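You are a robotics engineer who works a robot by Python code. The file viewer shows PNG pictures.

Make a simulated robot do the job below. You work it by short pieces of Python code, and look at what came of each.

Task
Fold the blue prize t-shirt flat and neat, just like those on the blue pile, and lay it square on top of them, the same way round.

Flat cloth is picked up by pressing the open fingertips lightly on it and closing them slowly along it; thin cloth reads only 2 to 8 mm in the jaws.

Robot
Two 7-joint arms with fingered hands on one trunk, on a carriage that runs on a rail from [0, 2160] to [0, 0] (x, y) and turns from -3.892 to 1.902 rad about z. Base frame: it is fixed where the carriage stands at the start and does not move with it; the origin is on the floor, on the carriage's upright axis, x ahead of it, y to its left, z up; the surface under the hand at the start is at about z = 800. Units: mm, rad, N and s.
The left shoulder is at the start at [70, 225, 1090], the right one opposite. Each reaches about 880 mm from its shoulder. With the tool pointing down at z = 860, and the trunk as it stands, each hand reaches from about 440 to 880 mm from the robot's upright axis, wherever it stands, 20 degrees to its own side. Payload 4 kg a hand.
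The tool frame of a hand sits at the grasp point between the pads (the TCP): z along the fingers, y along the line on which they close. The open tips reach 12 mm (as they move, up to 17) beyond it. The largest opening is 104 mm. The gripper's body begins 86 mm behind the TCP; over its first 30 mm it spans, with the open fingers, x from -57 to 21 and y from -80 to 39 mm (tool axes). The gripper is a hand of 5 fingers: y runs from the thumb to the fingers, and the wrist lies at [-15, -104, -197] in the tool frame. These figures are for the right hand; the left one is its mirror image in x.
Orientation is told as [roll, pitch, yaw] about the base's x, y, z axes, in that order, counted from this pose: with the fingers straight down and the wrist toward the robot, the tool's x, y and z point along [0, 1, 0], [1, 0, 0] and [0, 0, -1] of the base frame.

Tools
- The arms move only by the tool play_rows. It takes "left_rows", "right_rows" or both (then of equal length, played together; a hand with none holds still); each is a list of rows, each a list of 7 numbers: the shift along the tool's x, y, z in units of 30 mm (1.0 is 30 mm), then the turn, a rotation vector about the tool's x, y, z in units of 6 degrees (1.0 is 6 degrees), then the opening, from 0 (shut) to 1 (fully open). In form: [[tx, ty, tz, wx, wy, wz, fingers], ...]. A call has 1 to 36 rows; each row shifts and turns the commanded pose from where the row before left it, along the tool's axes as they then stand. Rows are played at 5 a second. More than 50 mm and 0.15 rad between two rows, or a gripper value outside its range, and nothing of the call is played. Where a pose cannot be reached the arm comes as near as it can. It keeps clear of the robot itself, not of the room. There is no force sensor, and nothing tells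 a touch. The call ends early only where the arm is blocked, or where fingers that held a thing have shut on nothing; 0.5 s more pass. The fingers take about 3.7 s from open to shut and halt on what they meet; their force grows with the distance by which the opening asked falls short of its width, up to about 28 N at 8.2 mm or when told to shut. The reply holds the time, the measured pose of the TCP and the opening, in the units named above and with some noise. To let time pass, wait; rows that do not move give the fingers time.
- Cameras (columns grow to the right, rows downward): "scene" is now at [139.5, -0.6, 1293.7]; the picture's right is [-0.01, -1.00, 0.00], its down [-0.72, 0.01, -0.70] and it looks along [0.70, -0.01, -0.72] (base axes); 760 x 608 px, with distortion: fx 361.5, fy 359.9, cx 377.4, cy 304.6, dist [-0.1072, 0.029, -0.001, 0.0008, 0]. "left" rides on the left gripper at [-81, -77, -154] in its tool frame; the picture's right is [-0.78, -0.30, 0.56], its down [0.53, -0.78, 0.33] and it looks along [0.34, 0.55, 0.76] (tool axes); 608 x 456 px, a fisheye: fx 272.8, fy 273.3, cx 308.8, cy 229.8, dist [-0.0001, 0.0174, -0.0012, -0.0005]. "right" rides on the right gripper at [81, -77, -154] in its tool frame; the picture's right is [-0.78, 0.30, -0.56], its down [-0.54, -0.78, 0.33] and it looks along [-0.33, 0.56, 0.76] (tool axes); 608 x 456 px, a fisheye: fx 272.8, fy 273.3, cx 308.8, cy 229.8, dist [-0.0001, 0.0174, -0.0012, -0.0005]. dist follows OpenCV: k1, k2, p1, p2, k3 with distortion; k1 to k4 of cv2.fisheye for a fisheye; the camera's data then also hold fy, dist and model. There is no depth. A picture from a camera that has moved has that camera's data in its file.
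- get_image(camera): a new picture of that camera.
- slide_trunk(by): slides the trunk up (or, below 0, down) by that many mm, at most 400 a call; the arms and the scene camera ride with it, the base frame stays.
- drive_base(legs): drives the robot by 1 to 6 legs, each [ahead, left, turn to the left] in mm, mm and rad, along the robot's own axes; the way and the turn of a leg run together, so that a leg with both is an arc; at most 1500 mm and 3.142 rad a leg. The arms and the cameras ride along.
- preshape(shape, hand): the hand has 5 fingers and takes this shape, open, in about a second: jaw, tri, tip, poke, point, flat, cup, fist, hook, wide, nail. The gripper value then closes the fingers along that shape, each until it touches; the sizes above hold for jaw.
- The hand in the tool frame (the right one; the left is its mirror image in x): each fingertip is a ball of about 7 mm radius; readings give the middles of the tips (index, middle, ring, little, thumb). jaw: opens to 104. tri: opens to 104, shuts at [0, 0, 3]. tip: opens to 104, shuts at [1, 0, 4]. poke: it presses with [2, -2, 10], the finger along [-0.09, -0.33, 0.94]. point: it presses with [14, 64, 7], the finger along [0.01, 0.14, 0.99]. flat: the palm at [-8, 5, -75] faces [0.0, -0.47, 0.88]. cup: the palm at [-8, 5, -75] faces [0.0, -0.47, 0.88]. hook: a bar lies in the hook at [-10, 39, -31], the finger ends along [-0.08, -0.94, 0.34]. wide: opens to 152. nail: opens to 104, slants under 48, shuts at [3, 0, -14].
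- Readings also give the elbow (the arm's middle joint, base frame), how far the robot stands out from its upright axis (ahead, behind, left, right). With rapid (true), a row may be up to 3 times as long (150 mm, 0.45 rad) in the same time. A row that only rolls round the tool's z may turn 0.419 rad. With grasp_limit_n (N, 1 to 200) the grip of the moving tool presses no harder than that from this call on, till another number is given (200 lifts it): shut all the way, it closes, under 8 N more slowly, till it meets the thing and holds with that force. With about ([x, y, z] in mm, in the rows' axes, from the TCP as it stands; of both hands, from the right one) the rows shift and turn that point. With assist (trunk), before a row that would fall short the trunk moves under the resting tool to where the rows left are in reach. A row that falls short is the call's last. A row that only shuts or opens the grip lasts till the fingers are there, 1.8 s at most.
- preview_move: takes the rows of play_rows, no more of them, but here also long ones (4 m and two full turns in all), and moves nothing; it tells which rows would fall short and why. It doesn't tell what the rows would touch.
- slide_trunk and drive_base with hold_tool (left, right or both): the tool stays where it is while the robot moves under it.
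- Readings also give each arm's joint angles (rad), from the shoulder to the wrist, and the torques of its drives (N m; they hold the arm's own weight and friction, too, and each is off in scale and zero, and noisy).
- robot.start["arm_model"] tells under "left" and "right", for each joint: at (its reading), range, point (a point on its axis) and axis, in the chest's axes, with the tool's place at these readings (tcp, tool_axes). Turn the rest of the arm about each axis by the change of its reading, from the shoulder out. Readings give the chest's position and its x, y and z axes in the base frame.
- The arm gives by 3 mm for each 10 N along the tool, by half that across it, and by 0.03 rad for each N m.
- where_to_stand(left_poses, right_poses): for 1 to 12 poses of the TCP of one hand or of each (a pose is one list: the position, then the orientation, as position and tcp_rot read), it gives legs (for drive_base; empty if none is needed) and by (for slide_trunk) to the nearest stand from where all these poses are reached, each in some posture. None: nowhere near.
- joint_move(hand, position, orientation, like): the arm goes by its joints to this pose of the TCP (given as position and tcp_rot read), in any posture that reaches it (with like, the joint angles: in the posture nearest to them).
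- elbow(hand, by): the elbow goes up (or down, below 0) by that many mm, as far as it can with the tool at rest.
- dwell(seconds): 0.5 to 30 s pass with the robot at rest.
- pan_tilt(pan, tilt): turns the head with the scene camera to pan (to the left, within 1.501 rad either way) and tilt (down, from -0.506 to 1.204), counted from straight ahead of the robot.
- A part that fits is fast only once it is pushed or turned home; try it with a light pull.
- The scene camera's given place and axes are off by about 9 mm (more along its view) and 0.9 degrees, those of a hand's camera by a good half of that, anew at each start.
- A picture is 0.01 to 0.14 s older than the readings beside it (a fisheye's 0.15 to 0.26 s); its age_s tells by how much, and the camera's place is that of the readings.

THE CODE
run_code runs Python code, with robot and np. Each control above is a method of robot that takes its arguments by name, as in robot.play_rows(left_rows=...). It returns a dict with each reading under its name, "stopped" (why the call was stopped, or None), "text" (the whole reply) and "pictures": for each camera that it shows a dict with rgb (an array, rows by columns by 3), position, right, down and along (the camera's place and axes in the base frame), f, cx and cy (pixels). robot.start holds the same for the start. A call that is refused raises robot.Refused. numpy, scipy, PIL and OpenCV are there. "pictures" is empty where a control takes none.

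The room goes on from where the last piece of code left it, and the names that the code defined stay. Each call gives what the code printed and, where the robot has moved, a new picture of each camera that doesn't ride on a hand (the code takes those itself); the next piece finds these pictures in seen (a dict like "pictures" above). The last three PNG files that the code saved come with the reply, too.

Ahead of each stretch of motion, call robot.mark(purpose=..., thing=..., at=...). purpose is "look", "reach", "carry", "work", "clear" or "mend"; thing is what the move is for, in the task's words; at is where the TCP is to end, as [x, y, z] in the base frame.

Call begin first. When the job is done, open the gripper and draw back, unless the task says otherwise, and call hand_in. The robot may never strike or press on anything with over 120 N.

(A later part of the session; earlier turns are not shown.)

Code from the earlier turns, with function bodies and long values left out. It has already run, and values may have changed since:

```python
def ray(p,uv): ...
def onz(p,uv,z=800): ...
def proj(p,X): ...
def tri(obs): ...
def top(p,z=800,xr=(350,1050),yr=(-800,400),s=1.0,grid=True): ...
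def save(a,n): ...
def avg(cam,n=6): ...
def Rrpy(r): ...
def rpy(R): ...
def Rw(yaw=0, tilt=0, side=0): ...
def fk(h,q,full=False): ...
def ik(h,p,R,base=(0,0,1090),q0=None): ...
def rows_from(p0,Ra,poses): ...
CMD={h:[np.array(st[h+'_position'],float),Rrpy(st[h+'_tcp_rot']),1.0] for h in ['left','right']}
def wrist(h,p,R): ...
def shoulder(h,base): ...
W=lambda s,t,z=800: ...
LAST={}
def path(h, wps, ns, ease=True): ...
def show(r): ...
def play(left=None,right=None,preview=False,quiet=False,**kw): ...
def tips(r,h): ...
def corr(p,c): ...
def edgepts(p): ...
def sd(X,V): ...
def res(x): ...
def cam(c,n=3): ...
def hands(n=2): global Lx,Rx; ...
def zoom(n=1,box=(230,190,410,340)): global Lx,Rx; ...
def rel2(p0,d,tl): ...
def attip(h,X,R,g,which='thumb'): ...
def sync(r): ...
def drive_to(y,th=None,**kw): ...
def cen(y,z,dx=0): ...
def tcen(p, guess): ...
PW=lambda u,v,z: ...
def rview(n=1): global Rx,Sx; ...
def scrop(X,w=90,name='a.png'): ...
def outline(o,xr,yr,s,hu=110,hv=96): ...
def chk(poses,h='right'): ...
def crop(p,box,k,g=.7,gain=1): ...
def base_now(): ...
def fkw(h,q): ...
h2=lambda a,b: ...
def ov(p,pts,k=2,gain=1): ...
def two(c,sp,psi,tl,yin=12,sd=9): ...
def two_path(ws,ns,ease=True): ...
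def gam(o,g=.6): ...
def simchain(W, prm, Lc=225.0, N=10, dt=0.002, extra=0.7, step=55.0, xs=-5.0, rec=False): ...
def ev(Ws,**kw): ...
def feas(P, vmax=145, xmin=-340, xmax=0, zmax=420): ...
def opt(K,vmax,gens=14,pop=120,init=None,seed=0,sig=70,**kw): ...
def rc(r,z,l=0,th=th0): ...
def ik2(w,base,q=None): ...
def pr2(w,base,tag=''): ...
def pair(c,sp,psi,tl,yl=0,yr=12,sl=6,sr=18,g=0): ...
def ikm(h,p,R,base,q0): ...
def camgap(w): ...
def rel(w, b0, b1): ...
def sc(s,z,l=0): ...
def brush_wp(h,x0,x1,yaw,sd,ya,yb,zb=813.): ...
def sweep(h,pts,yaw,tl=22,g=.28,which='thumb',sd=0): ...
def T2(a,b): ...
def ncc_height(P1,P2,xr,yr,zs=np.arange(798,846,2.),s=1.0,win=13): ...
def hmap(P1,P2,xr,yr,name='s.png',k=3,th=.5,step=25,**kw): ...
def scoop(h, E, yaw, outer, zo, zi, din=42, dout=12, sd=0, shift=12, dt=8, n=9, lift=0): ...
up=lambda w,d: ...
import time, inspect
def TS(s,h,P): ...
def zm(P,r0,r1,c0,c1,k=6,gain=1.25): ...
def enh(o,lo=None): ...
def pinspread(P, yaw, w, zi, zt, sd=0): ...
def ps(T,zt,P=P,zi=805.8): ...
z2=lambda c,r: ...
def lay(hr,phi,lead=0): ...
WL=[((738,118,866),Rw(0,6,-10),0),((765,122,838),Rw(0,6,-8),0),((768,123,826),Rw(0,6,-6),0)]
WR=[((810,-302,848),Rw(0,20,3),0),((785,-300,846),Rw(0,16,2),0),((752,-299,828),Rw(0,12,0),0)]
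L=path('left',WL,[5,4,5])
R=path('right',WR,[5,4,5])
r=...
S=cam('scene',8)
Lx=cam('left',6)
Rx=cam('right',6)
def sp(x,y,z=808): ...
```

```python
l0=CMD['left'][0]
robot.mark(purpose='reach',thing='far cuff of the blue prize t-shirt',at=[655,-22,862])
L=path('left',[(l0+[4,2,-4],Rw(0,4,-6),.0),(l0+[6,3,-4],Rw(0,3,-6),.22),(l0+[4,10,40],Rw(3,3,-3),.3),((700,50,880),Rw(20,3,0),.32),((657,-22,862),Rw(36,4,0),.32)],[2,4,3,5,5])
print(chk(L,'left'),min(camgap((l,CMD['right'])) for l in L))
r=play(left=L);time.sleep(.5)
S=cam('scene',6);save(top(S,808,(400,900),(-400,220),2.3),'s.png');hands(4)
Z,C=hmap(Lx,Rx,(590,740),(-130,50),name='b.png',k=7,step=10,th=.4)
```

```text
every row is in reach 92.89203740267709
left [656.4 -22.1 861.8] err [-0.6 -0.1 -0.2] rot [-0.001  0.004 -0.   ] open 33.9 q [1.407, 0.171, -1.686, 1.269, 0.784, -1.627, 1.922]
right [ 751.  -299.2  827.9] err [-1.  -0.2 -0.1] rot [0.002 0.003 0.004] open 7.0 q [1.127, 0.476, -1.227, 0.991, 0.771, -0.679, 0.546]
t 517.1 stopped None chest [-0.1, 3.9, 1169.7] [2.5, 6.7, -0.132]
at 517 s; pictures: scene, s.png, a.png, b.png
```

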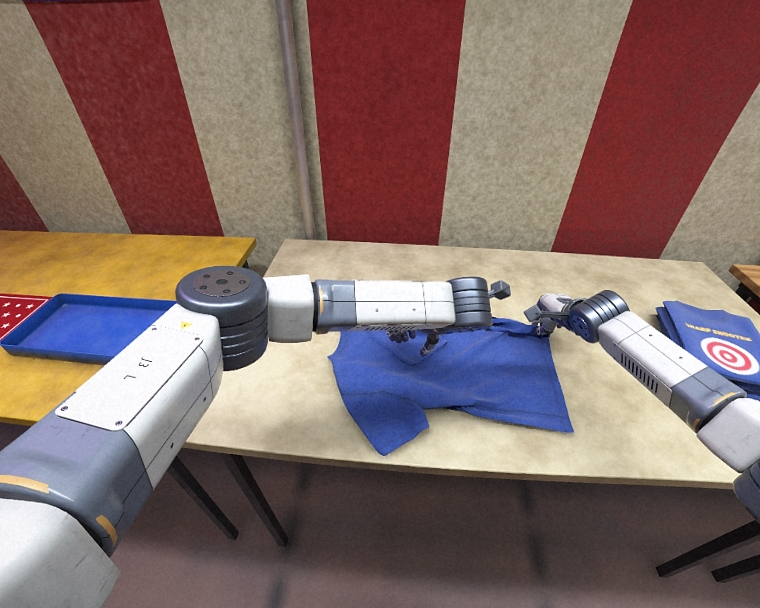

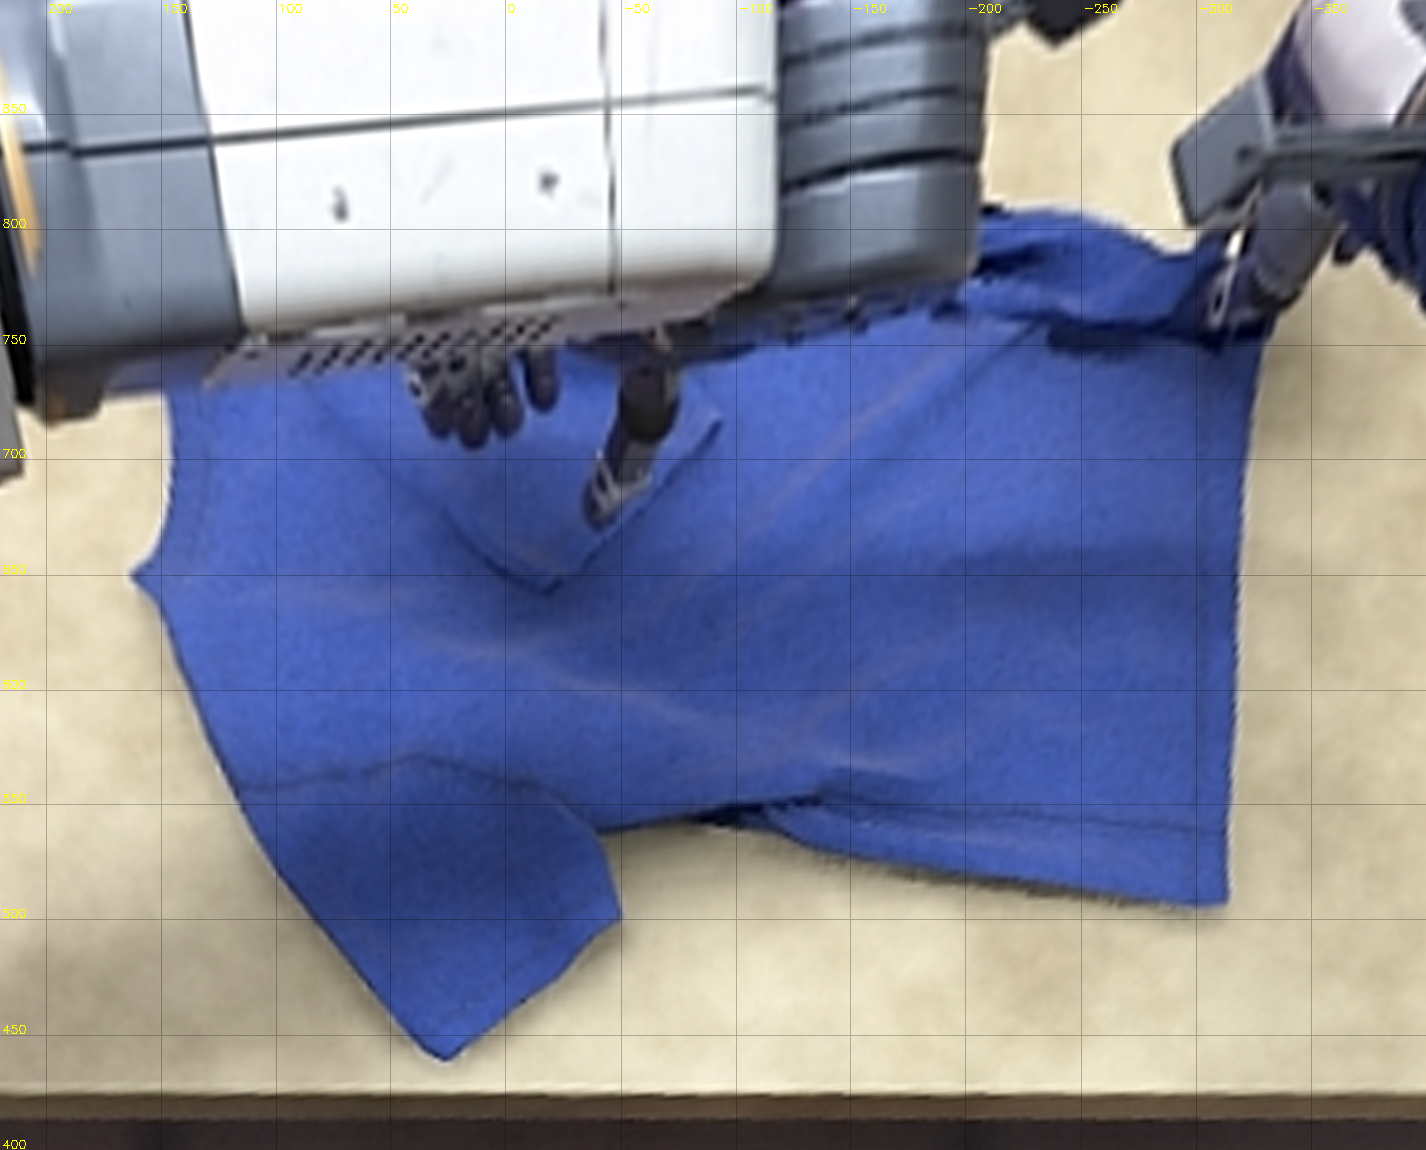

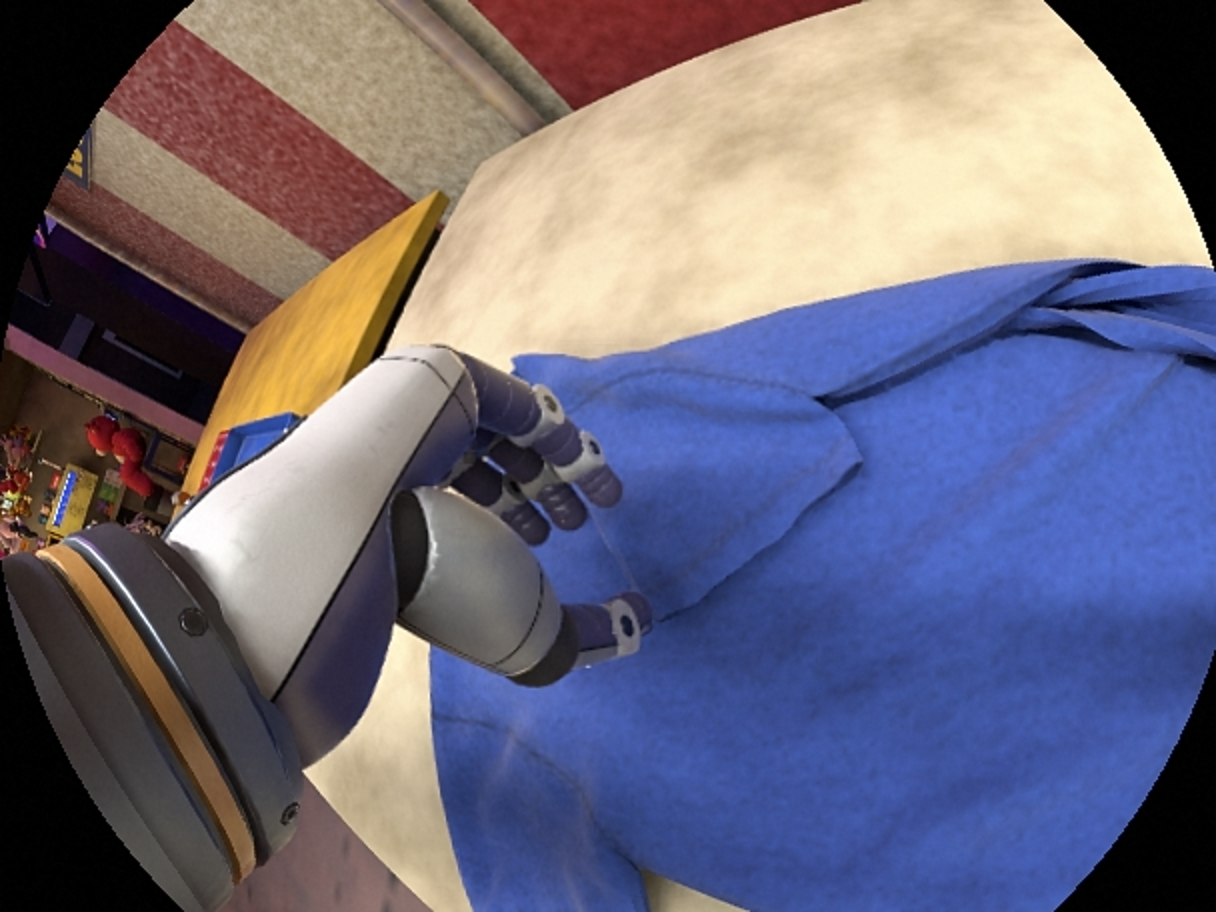

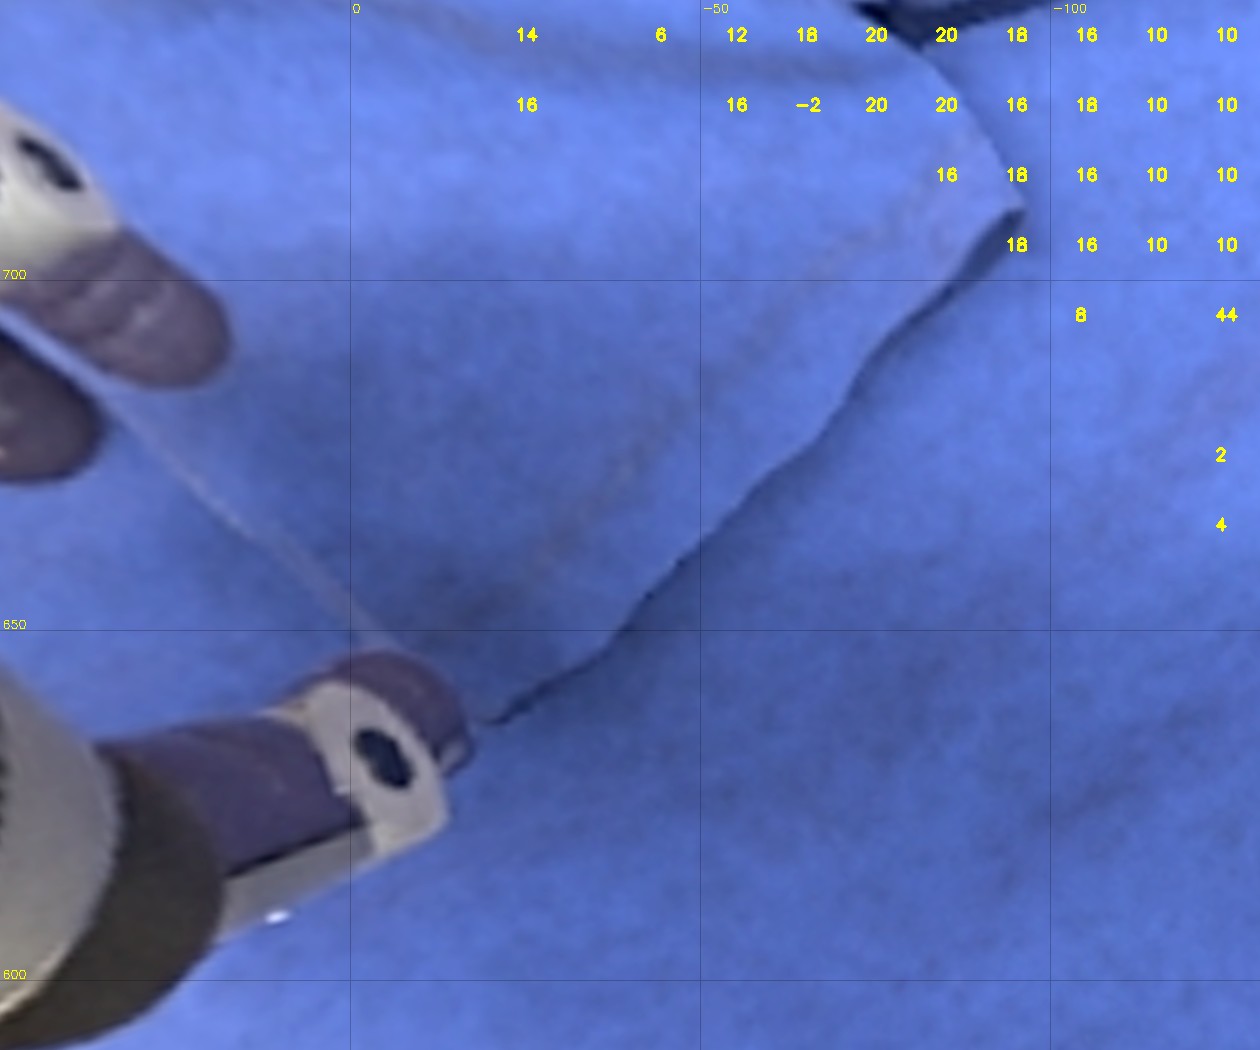

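```python
st,cl=scoop('left',(654,-42),41,'thumb',812.3,818.0,din=31,dout=13,shift=12,dt=10,n=8)
print(st[0],st[2],cl[-1][0])
A=path('left',[up(st,(-1,-1,16)),st],[4,3])
e=cl[-1]
rows=A+cl+[e]+[up(e,(1,1,4)),up(e,(3,2,12)),up(e,(7,5,24)),up(e,(10,7,32))]
print(chk(rows,'left'),min(camgap((l,CMD['right'])) for l in rows))
robot.mark(purpose='reach',thing='far cuff of the blue prize t-shirt',at=[float(v) for v in e[0]])
r=play(left=rows,grasp_limit_n=18);time.sleep(.4)
hands(3);save(zm(Lx,180,380,230,470,5,1.1),'s.png')
```

```text
[660.27998493 -36.54089239 818.49776824] 0.27884615384615385 [668.84187591 -29.09815411 817.51865975]
every row is in reach 52.459774596289414
left [678.8 -21.3 849.5] err [-0.   0.8 -0. ] rot [-0.001  0.004  0.001] open 0.0 q [1.374, 0.031, -1.799, 1.1, 0.62, -1.696, 2.03]
right [ 751.  -299.1  827.9] err [-1.  -0.1 -0.1] rot [0.002 0.003 0.004] open 7.0 q [1.126, 0.475, -1.227, 0.991, 0.771, -0.677, 0.546]
t 522.0 stopped stopped in row 21 (left hand): the held thing left the tool; the commanded pose is now the measured one chest [0.0, 4.1, 1169.9] [2.5, 6.7, -0.132]
at 522 s; pictures: scene, a.png, b.png, s.png
```

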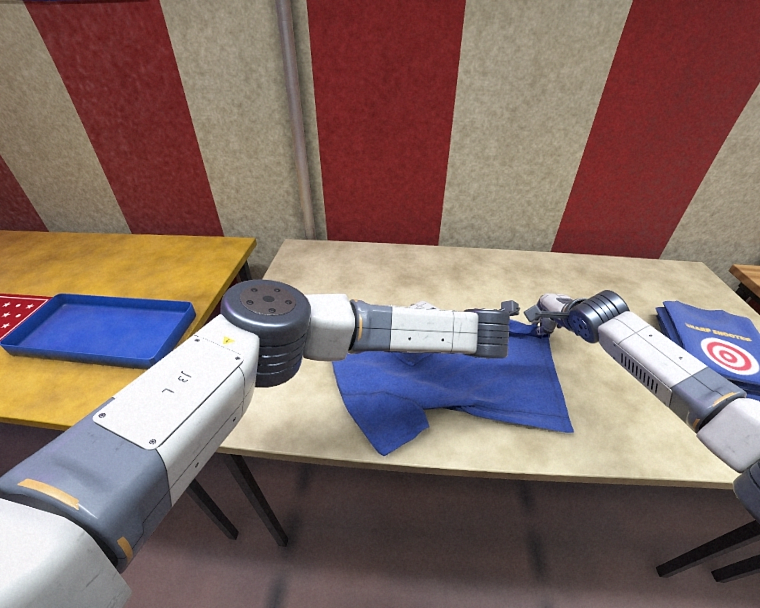

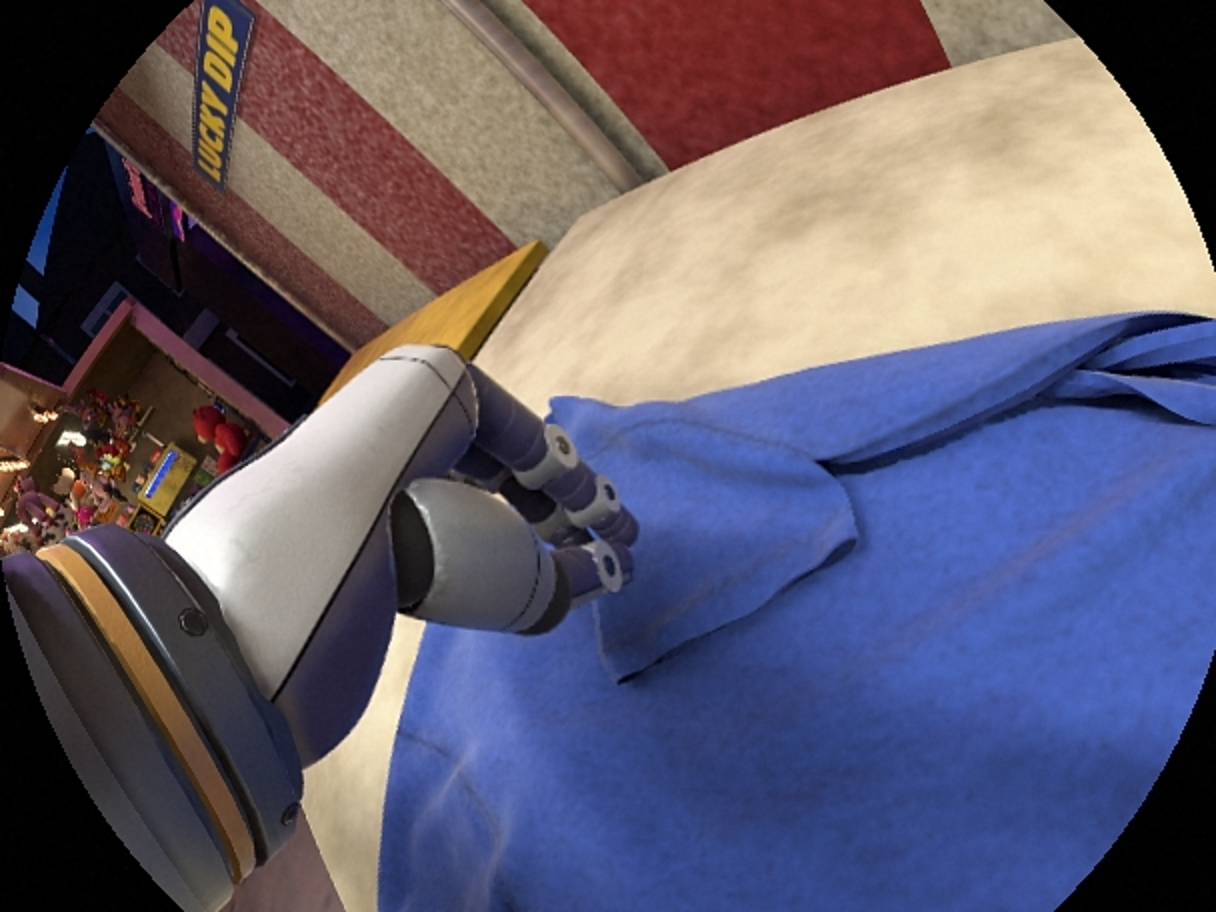

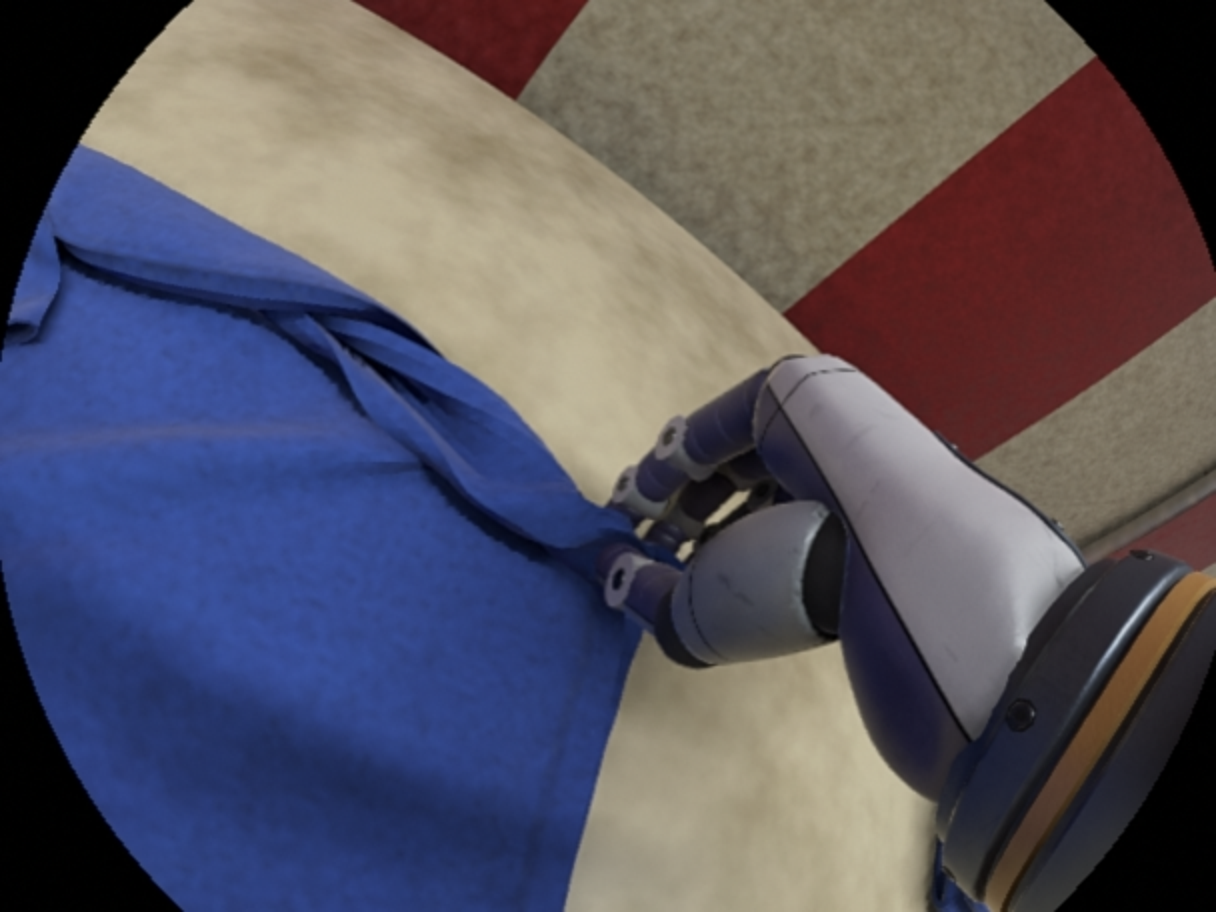

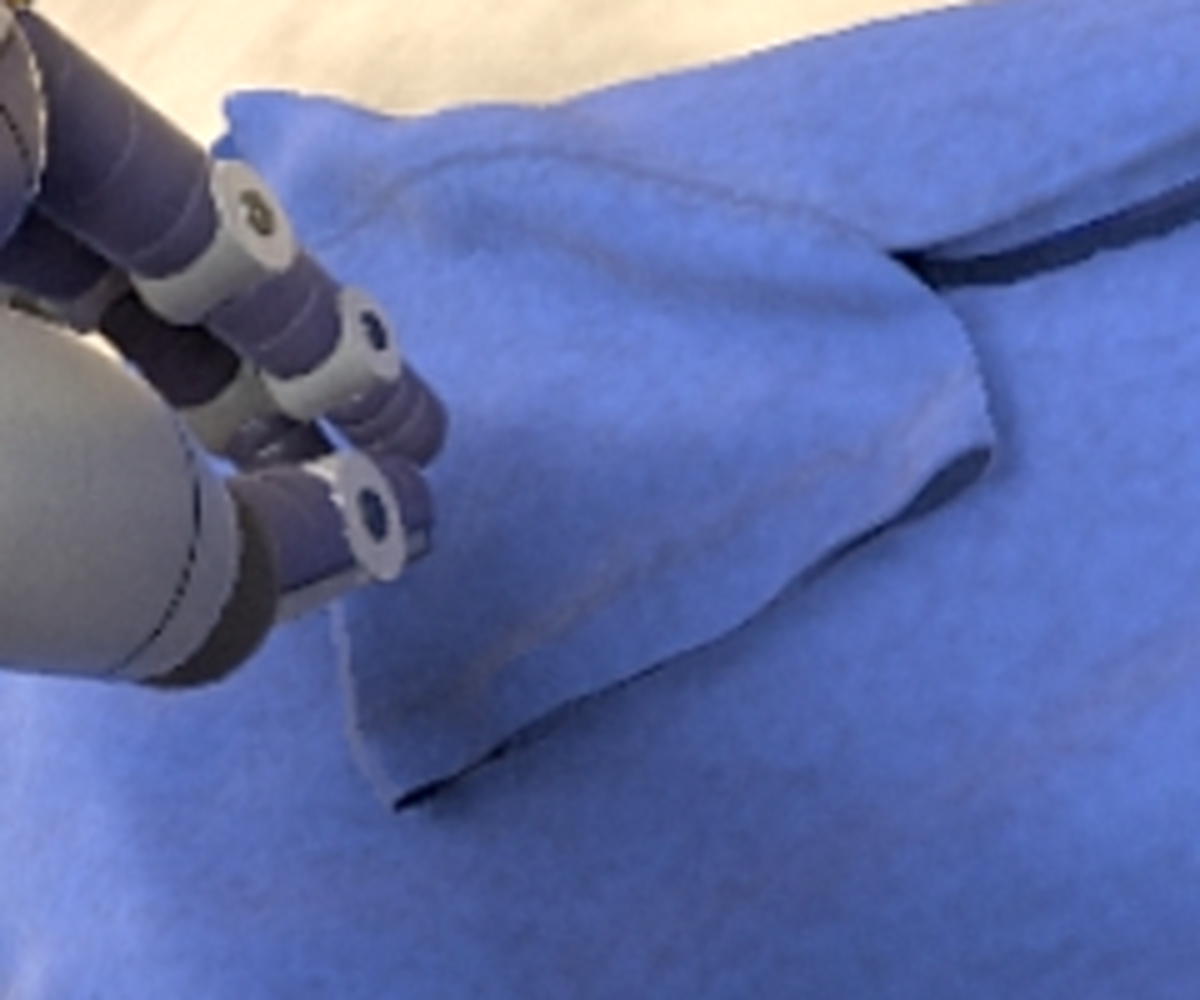

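```python
sync(LAST['r']);Lold=Lx
Lx=cam('left',6)
o=top(Lx,816,(590,740),(-130,50),6);save(o,'s.png')
print(LAST['r']['left_fingertips'])
```

```text
left [678.8 -21.3 849.5] err [0. 0. 0.] rot [0. 0. 0.] open 0.0 q [1.374, 0.031, -1.799, 1.1, 0.62, -1.696, 2.03]
right [ 751.  -299.1  827.9] err [0. 0. 0.] rot [0. 0. 0.] open 7.0 q [1.126, 0.475, -1.227, 0.991, 0.771, -0.677, 0.546]
t 522.0 stopped stopped in row 21 (left hand): the held thing left the tool; the commanded pose is now the measured one chest [0.0, 4.1, 1169.9] [2.5, 6.7, -0.132]
[[-5.8, 5.8, 3.6], [11.7, 4.9, 3.5], [27.1, 2.8, -0.2], [42.7, 6.2, -12.4], [-0.1, -3.7, 1.8]]
at 522 s; pictures: s.png
```

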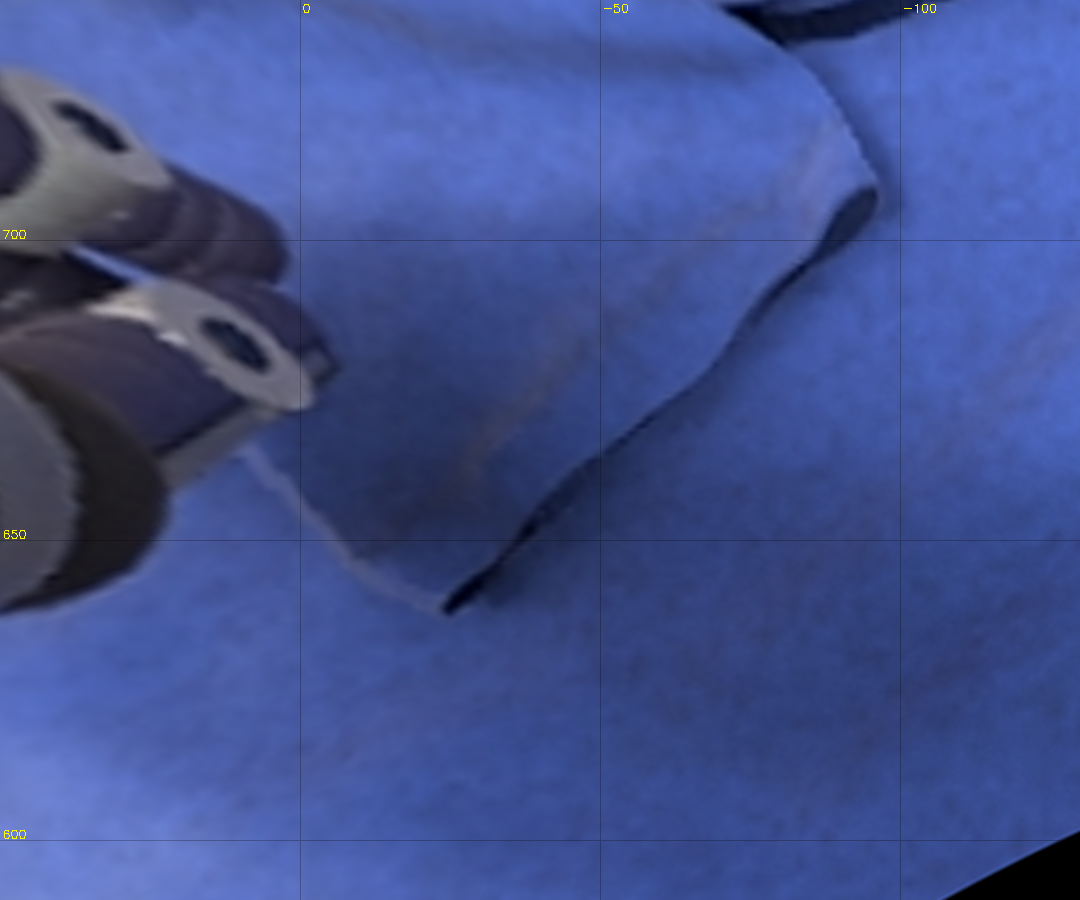

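```python
CMD['left'][2]=0.0
st,cl=scoop('left',(653,-41),40,'thumb',811.0,815.0,din=34,dout=13,shift=4,dt=6,n=8)
A=path('left',[(st[0]+[3,3,24],st[1],st[2]*.9),up(st,(0,0,12)),st],[6,2,3])
print(chk(A+cl,'left'),min(camgap((l,CMD['right'])) for l in A+cl))
robot.mark(purpose='mend',thing='far cuff of the blue prize t-shirt (slipped)',at=[float(v) for v in cl[-1][0]])
r=play(left=A);print(tips(r,'left').round(1));time.sleep(.4);La=cam('left',3)
r=play(left=cl[:5]);print(tips(r,'left').round(1));time.sleep(.4);Lx=cam('left',3)
save(np.hstack([zm(La,210,350,250,400,5,1.1),zm(Lx,210,350,250,400,5,1.1)]),'s.png')
```

```text
every row is in reach 58.12725628235835
left [660.7 -34.  816.1] err [-0.   0.5 -0.3] rot [ 0.003 -0.001  0.   ] open 29.6 q [1.316, 0.07, -1.702, 1.101, 0.703, -1.609, 1.974]
right [ 751.  -299.   827.9] err [0.  0.1 0. ] rot [0. 0. 0.] open 7.0 q [1.127, 0.475, -1.227, 0.99, 0.771, -0.677, 0.546]
t 524.5 stopped None chest [0.0, 4.2, 1170.0] [2.5, 6.7, -0.132]
[[682.6 -23.7 814.7]
 [671.  -10.5 814.5]
 [660.3   2.3 818.2]
 [650.9  14.  831. ]
 [642.6 -49.6 810.8]]
left [661.9 -33.4 816.6] err [-0.5 -0.3  0.4] rot [ 0.001 -0.001 -0.   ] open 11.0 q [1.314, 0.052, -1.731, 1.103, 0.66, -1.632, 2.004]
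right [ 751.  -299.1  827.9] err [0. 0. 0.] rot [0. 0. 0.] open 7.0 q [1.127, 0.475, -1.227, 0.99, 0.771, -0.677, 0.546]
t 526.0 stopped None chest [-0.1, 4.1, 1169.9] [2.5, 6.7, -0.132]
[[673.4 -31.8 816.1]
 [662.2 -19.3 817.1]
 [650.6  -5.8 818.6]
 [641.9   6.  830.1]
 [663.3 -33.9 818.9]]
at 526 s; pictures: scene, s.png
```

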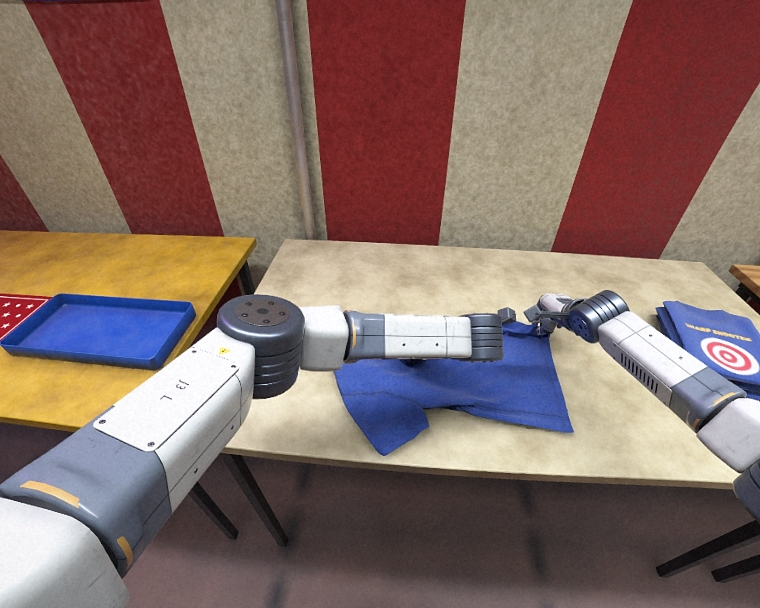

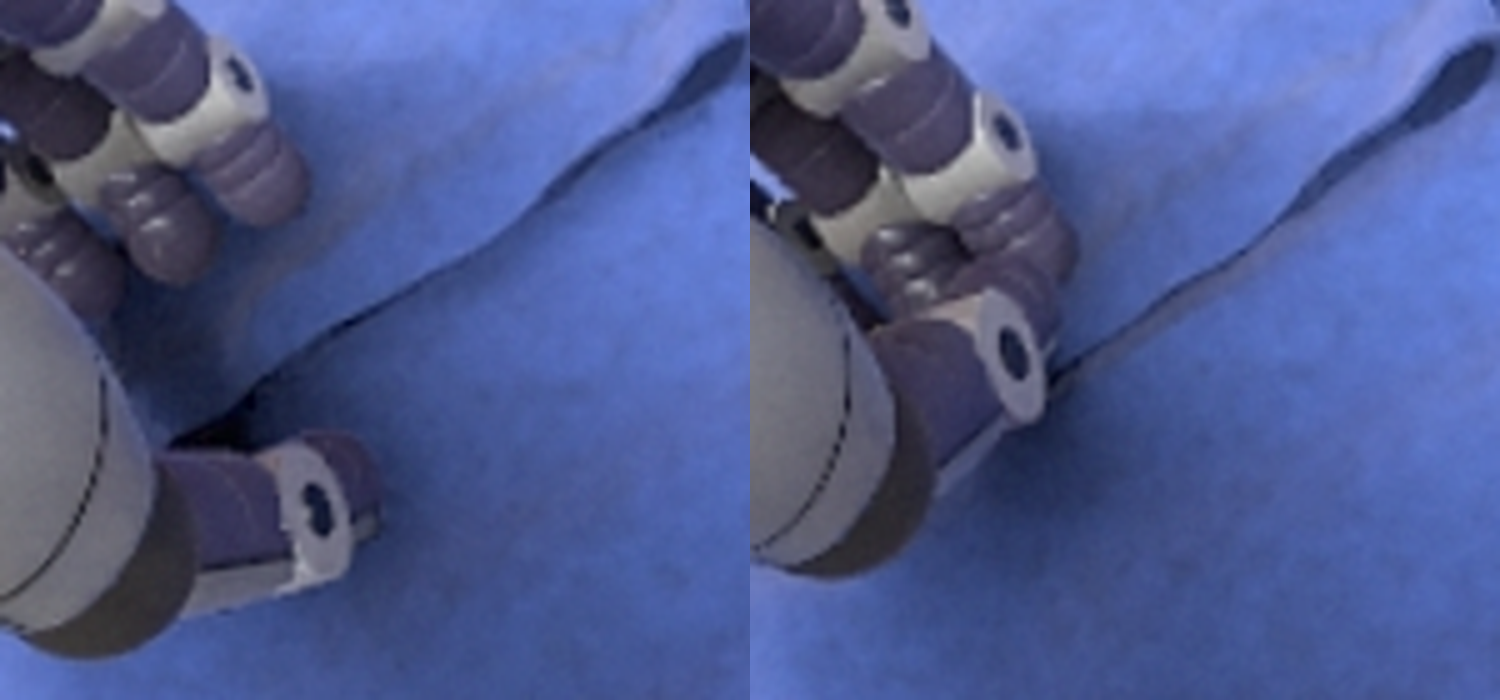

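```python
l0=CMD['left'][0];r0=CMD['right'][0]
robot.mark(purpose='mend',thing='far hem corner of the blue prize t-shirt',at=[775,-305,885])
L=path('left',[(l0+[0,0,3],CMD['left'][1],.2),(l0+[2,2,28],Rw(33,8,0),.22),((715,-15,880),Rw(0,6,0),.25)],[3,3,8])
R=path('right',[(r0+[-8,0,-2],Rw(0,10,0),.2),(r0+[-10,0,30],Rw(0,8,0),.3),((770,-305,885),Rw(0,6,0),.4)],[5,4,5])
print(min(camgap(w) for w in zip(L,R)))
r=play(L,R,preview=True)
if 'every row' in r['text']:
    r=play(L,R);time.sleep(.6)
    S=cam('scene',6);hands(4)
    Z,C=hmap(Rx,Lx,(690,850),(-340,-50),name='s.png',k=5,step=12,th=.4)
```

```text
58.40786575954667
left_rows 14 max mm 10.9 max rad 0.081
right_rows 14 max mm 11.8 max rad 0.01
every row is in reach
left [715.1 -15.7 879.7] err [ 0.1 -0.7 -0.3] rot [ 0.002 -0.002  0.   ] open 25.2 q [1.461, 0.342, -1.719, 1.309, 0.764, -1.11, 1.368]
right [ 769.4 -305.3  885.3] err [-0.6 -0.3  0.3] rot [0.002 0.004 0.003] open 40.6 q [1.264, 0.394, -1.185, 0.826, 0.967, -0.846, 0.328]
t 529.5 stopped None chest [-0.2, 3.9, 1169.6] [2.5, 6.7, -0.132]
at 530 s; pictures: scene, a.png, b.png, s.png
```

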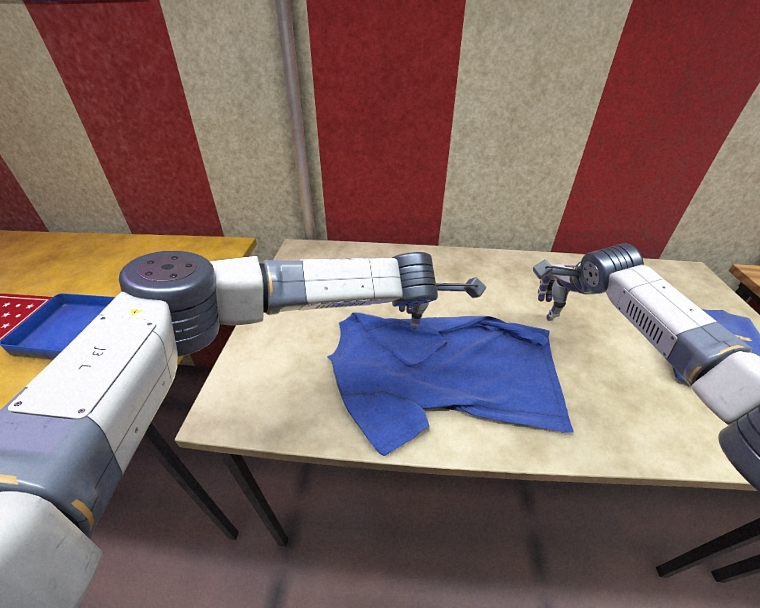

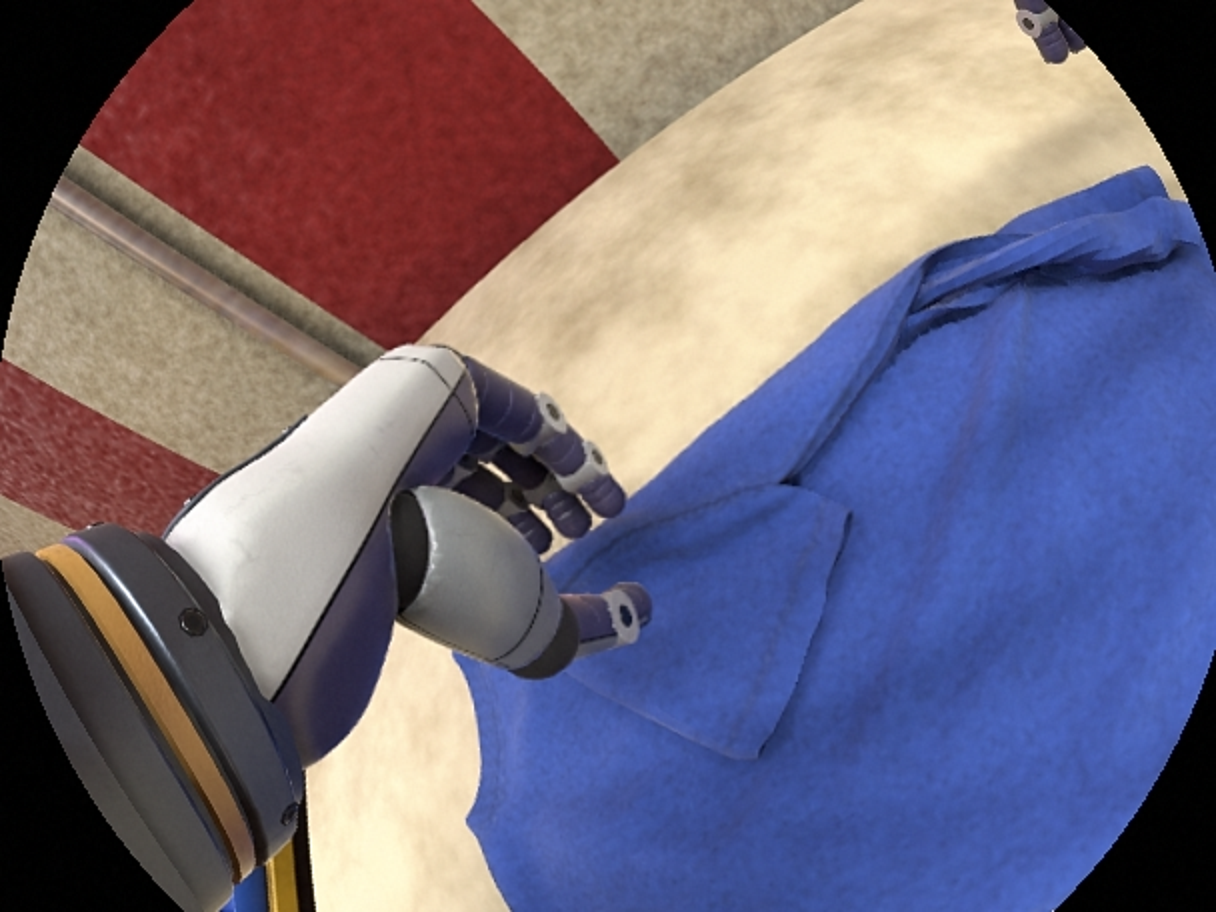

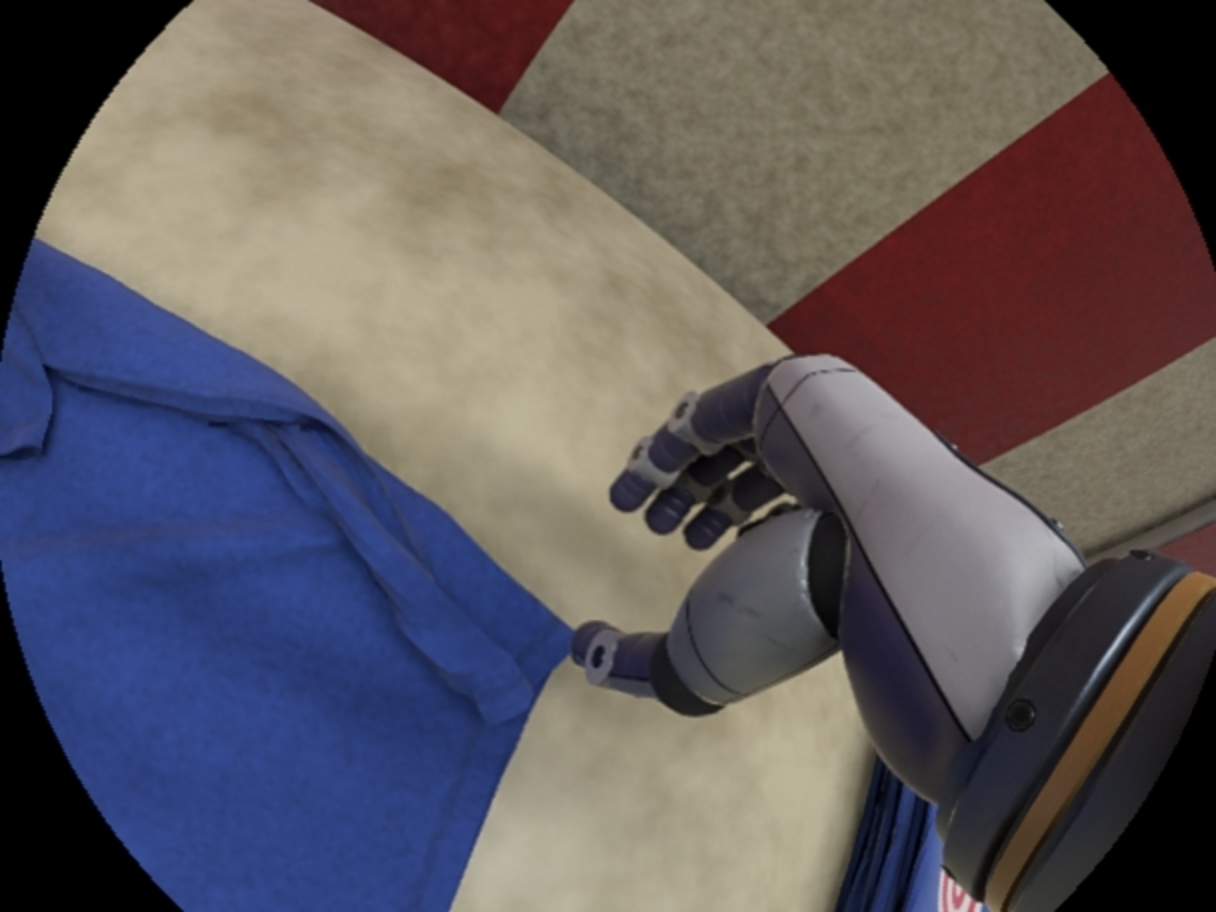

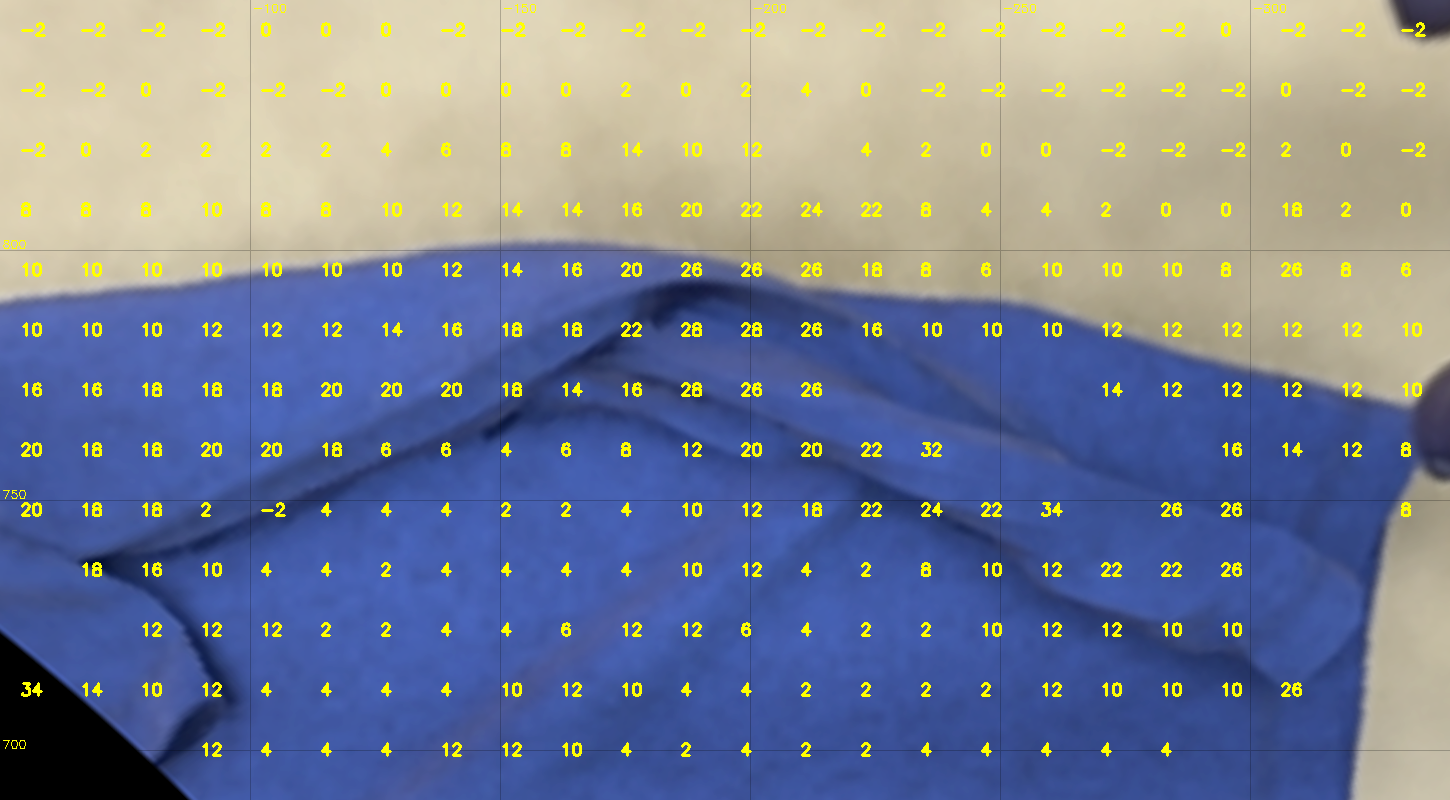

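```python
st,cl=scoop('right',(745,-297),-20,'finger',819.0,824.0,din=36,dout=17,shift=15,dt=0,n=8,lift=5)
print(st[0],st[2],cl[-1][0])
R=path('right',[up(st,(3,0,22)),st],[5,4]);e=cl[-1]
R=R+cl+[e]+[up(e,(2,0,6)),up(e,(6,-1,16)),up(e,(11,-2,26)),up(e,(14,-2,31))]
L=path('left',[((722,-40,845),Rw(-8,6,0),.12),((722,-42,817.5),Rw(-8,6,0),.12)],[5,4]);L+=[L[-1]]*(len(R)-len(L))
print(min(camgap(w) for w in zip(L,R)))
r=play(L,R,preview=True)
if 'every row' in r['text']:
    robot.mark(purpose='mend',thing='far hem corner of the blue prize t-shirt',at=[float(v) for v in e[0]])
    r=play(L,R,grasp_limit_n=18);print(tips(r,'left').round(1));time.sleep(.5);hands(3)
```

```text
[ 737.29104691 -291.53372611  825.02733273] 0.36538461538461536 [ 723.14271823 -286.3841556   828.56526973]
108.96402122113733
left_rows 23 max mm 11.2 max rad 0.034
right_rows 23 max mm 13.1 max rad 0.094
every row is in reach
left [721.6 -41.9 817.4] err [-0.4  0.1 -0.1] rot [ 0.004  0.001 -0.001] open 12.2 q [1.363, 0.262, -1.756, 1.147, 0.731, -0.908, 1.271]
right [ 737.  -287.9  859.5] err [-0.1  0.5 -0.1] rot [-0.    -0.     0.002] open 0.0 q [1.267, 0.328, -1.236, 0.841, 0.813, -1.119, 0.78]
t 534.6 stopped None chest [-0.1, 4.0, 1170.8] [2.5, 6.7, -0.132]
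[[734.  -50.  814.5]
 [736.4 -32.9 814.9]
 [739.4 -15.6 819. ]
 [741.9  -1.8 830.1]
 [708.  -40.4 813. ]]
at 535 s; pictures: scene, a.png, b.png
```

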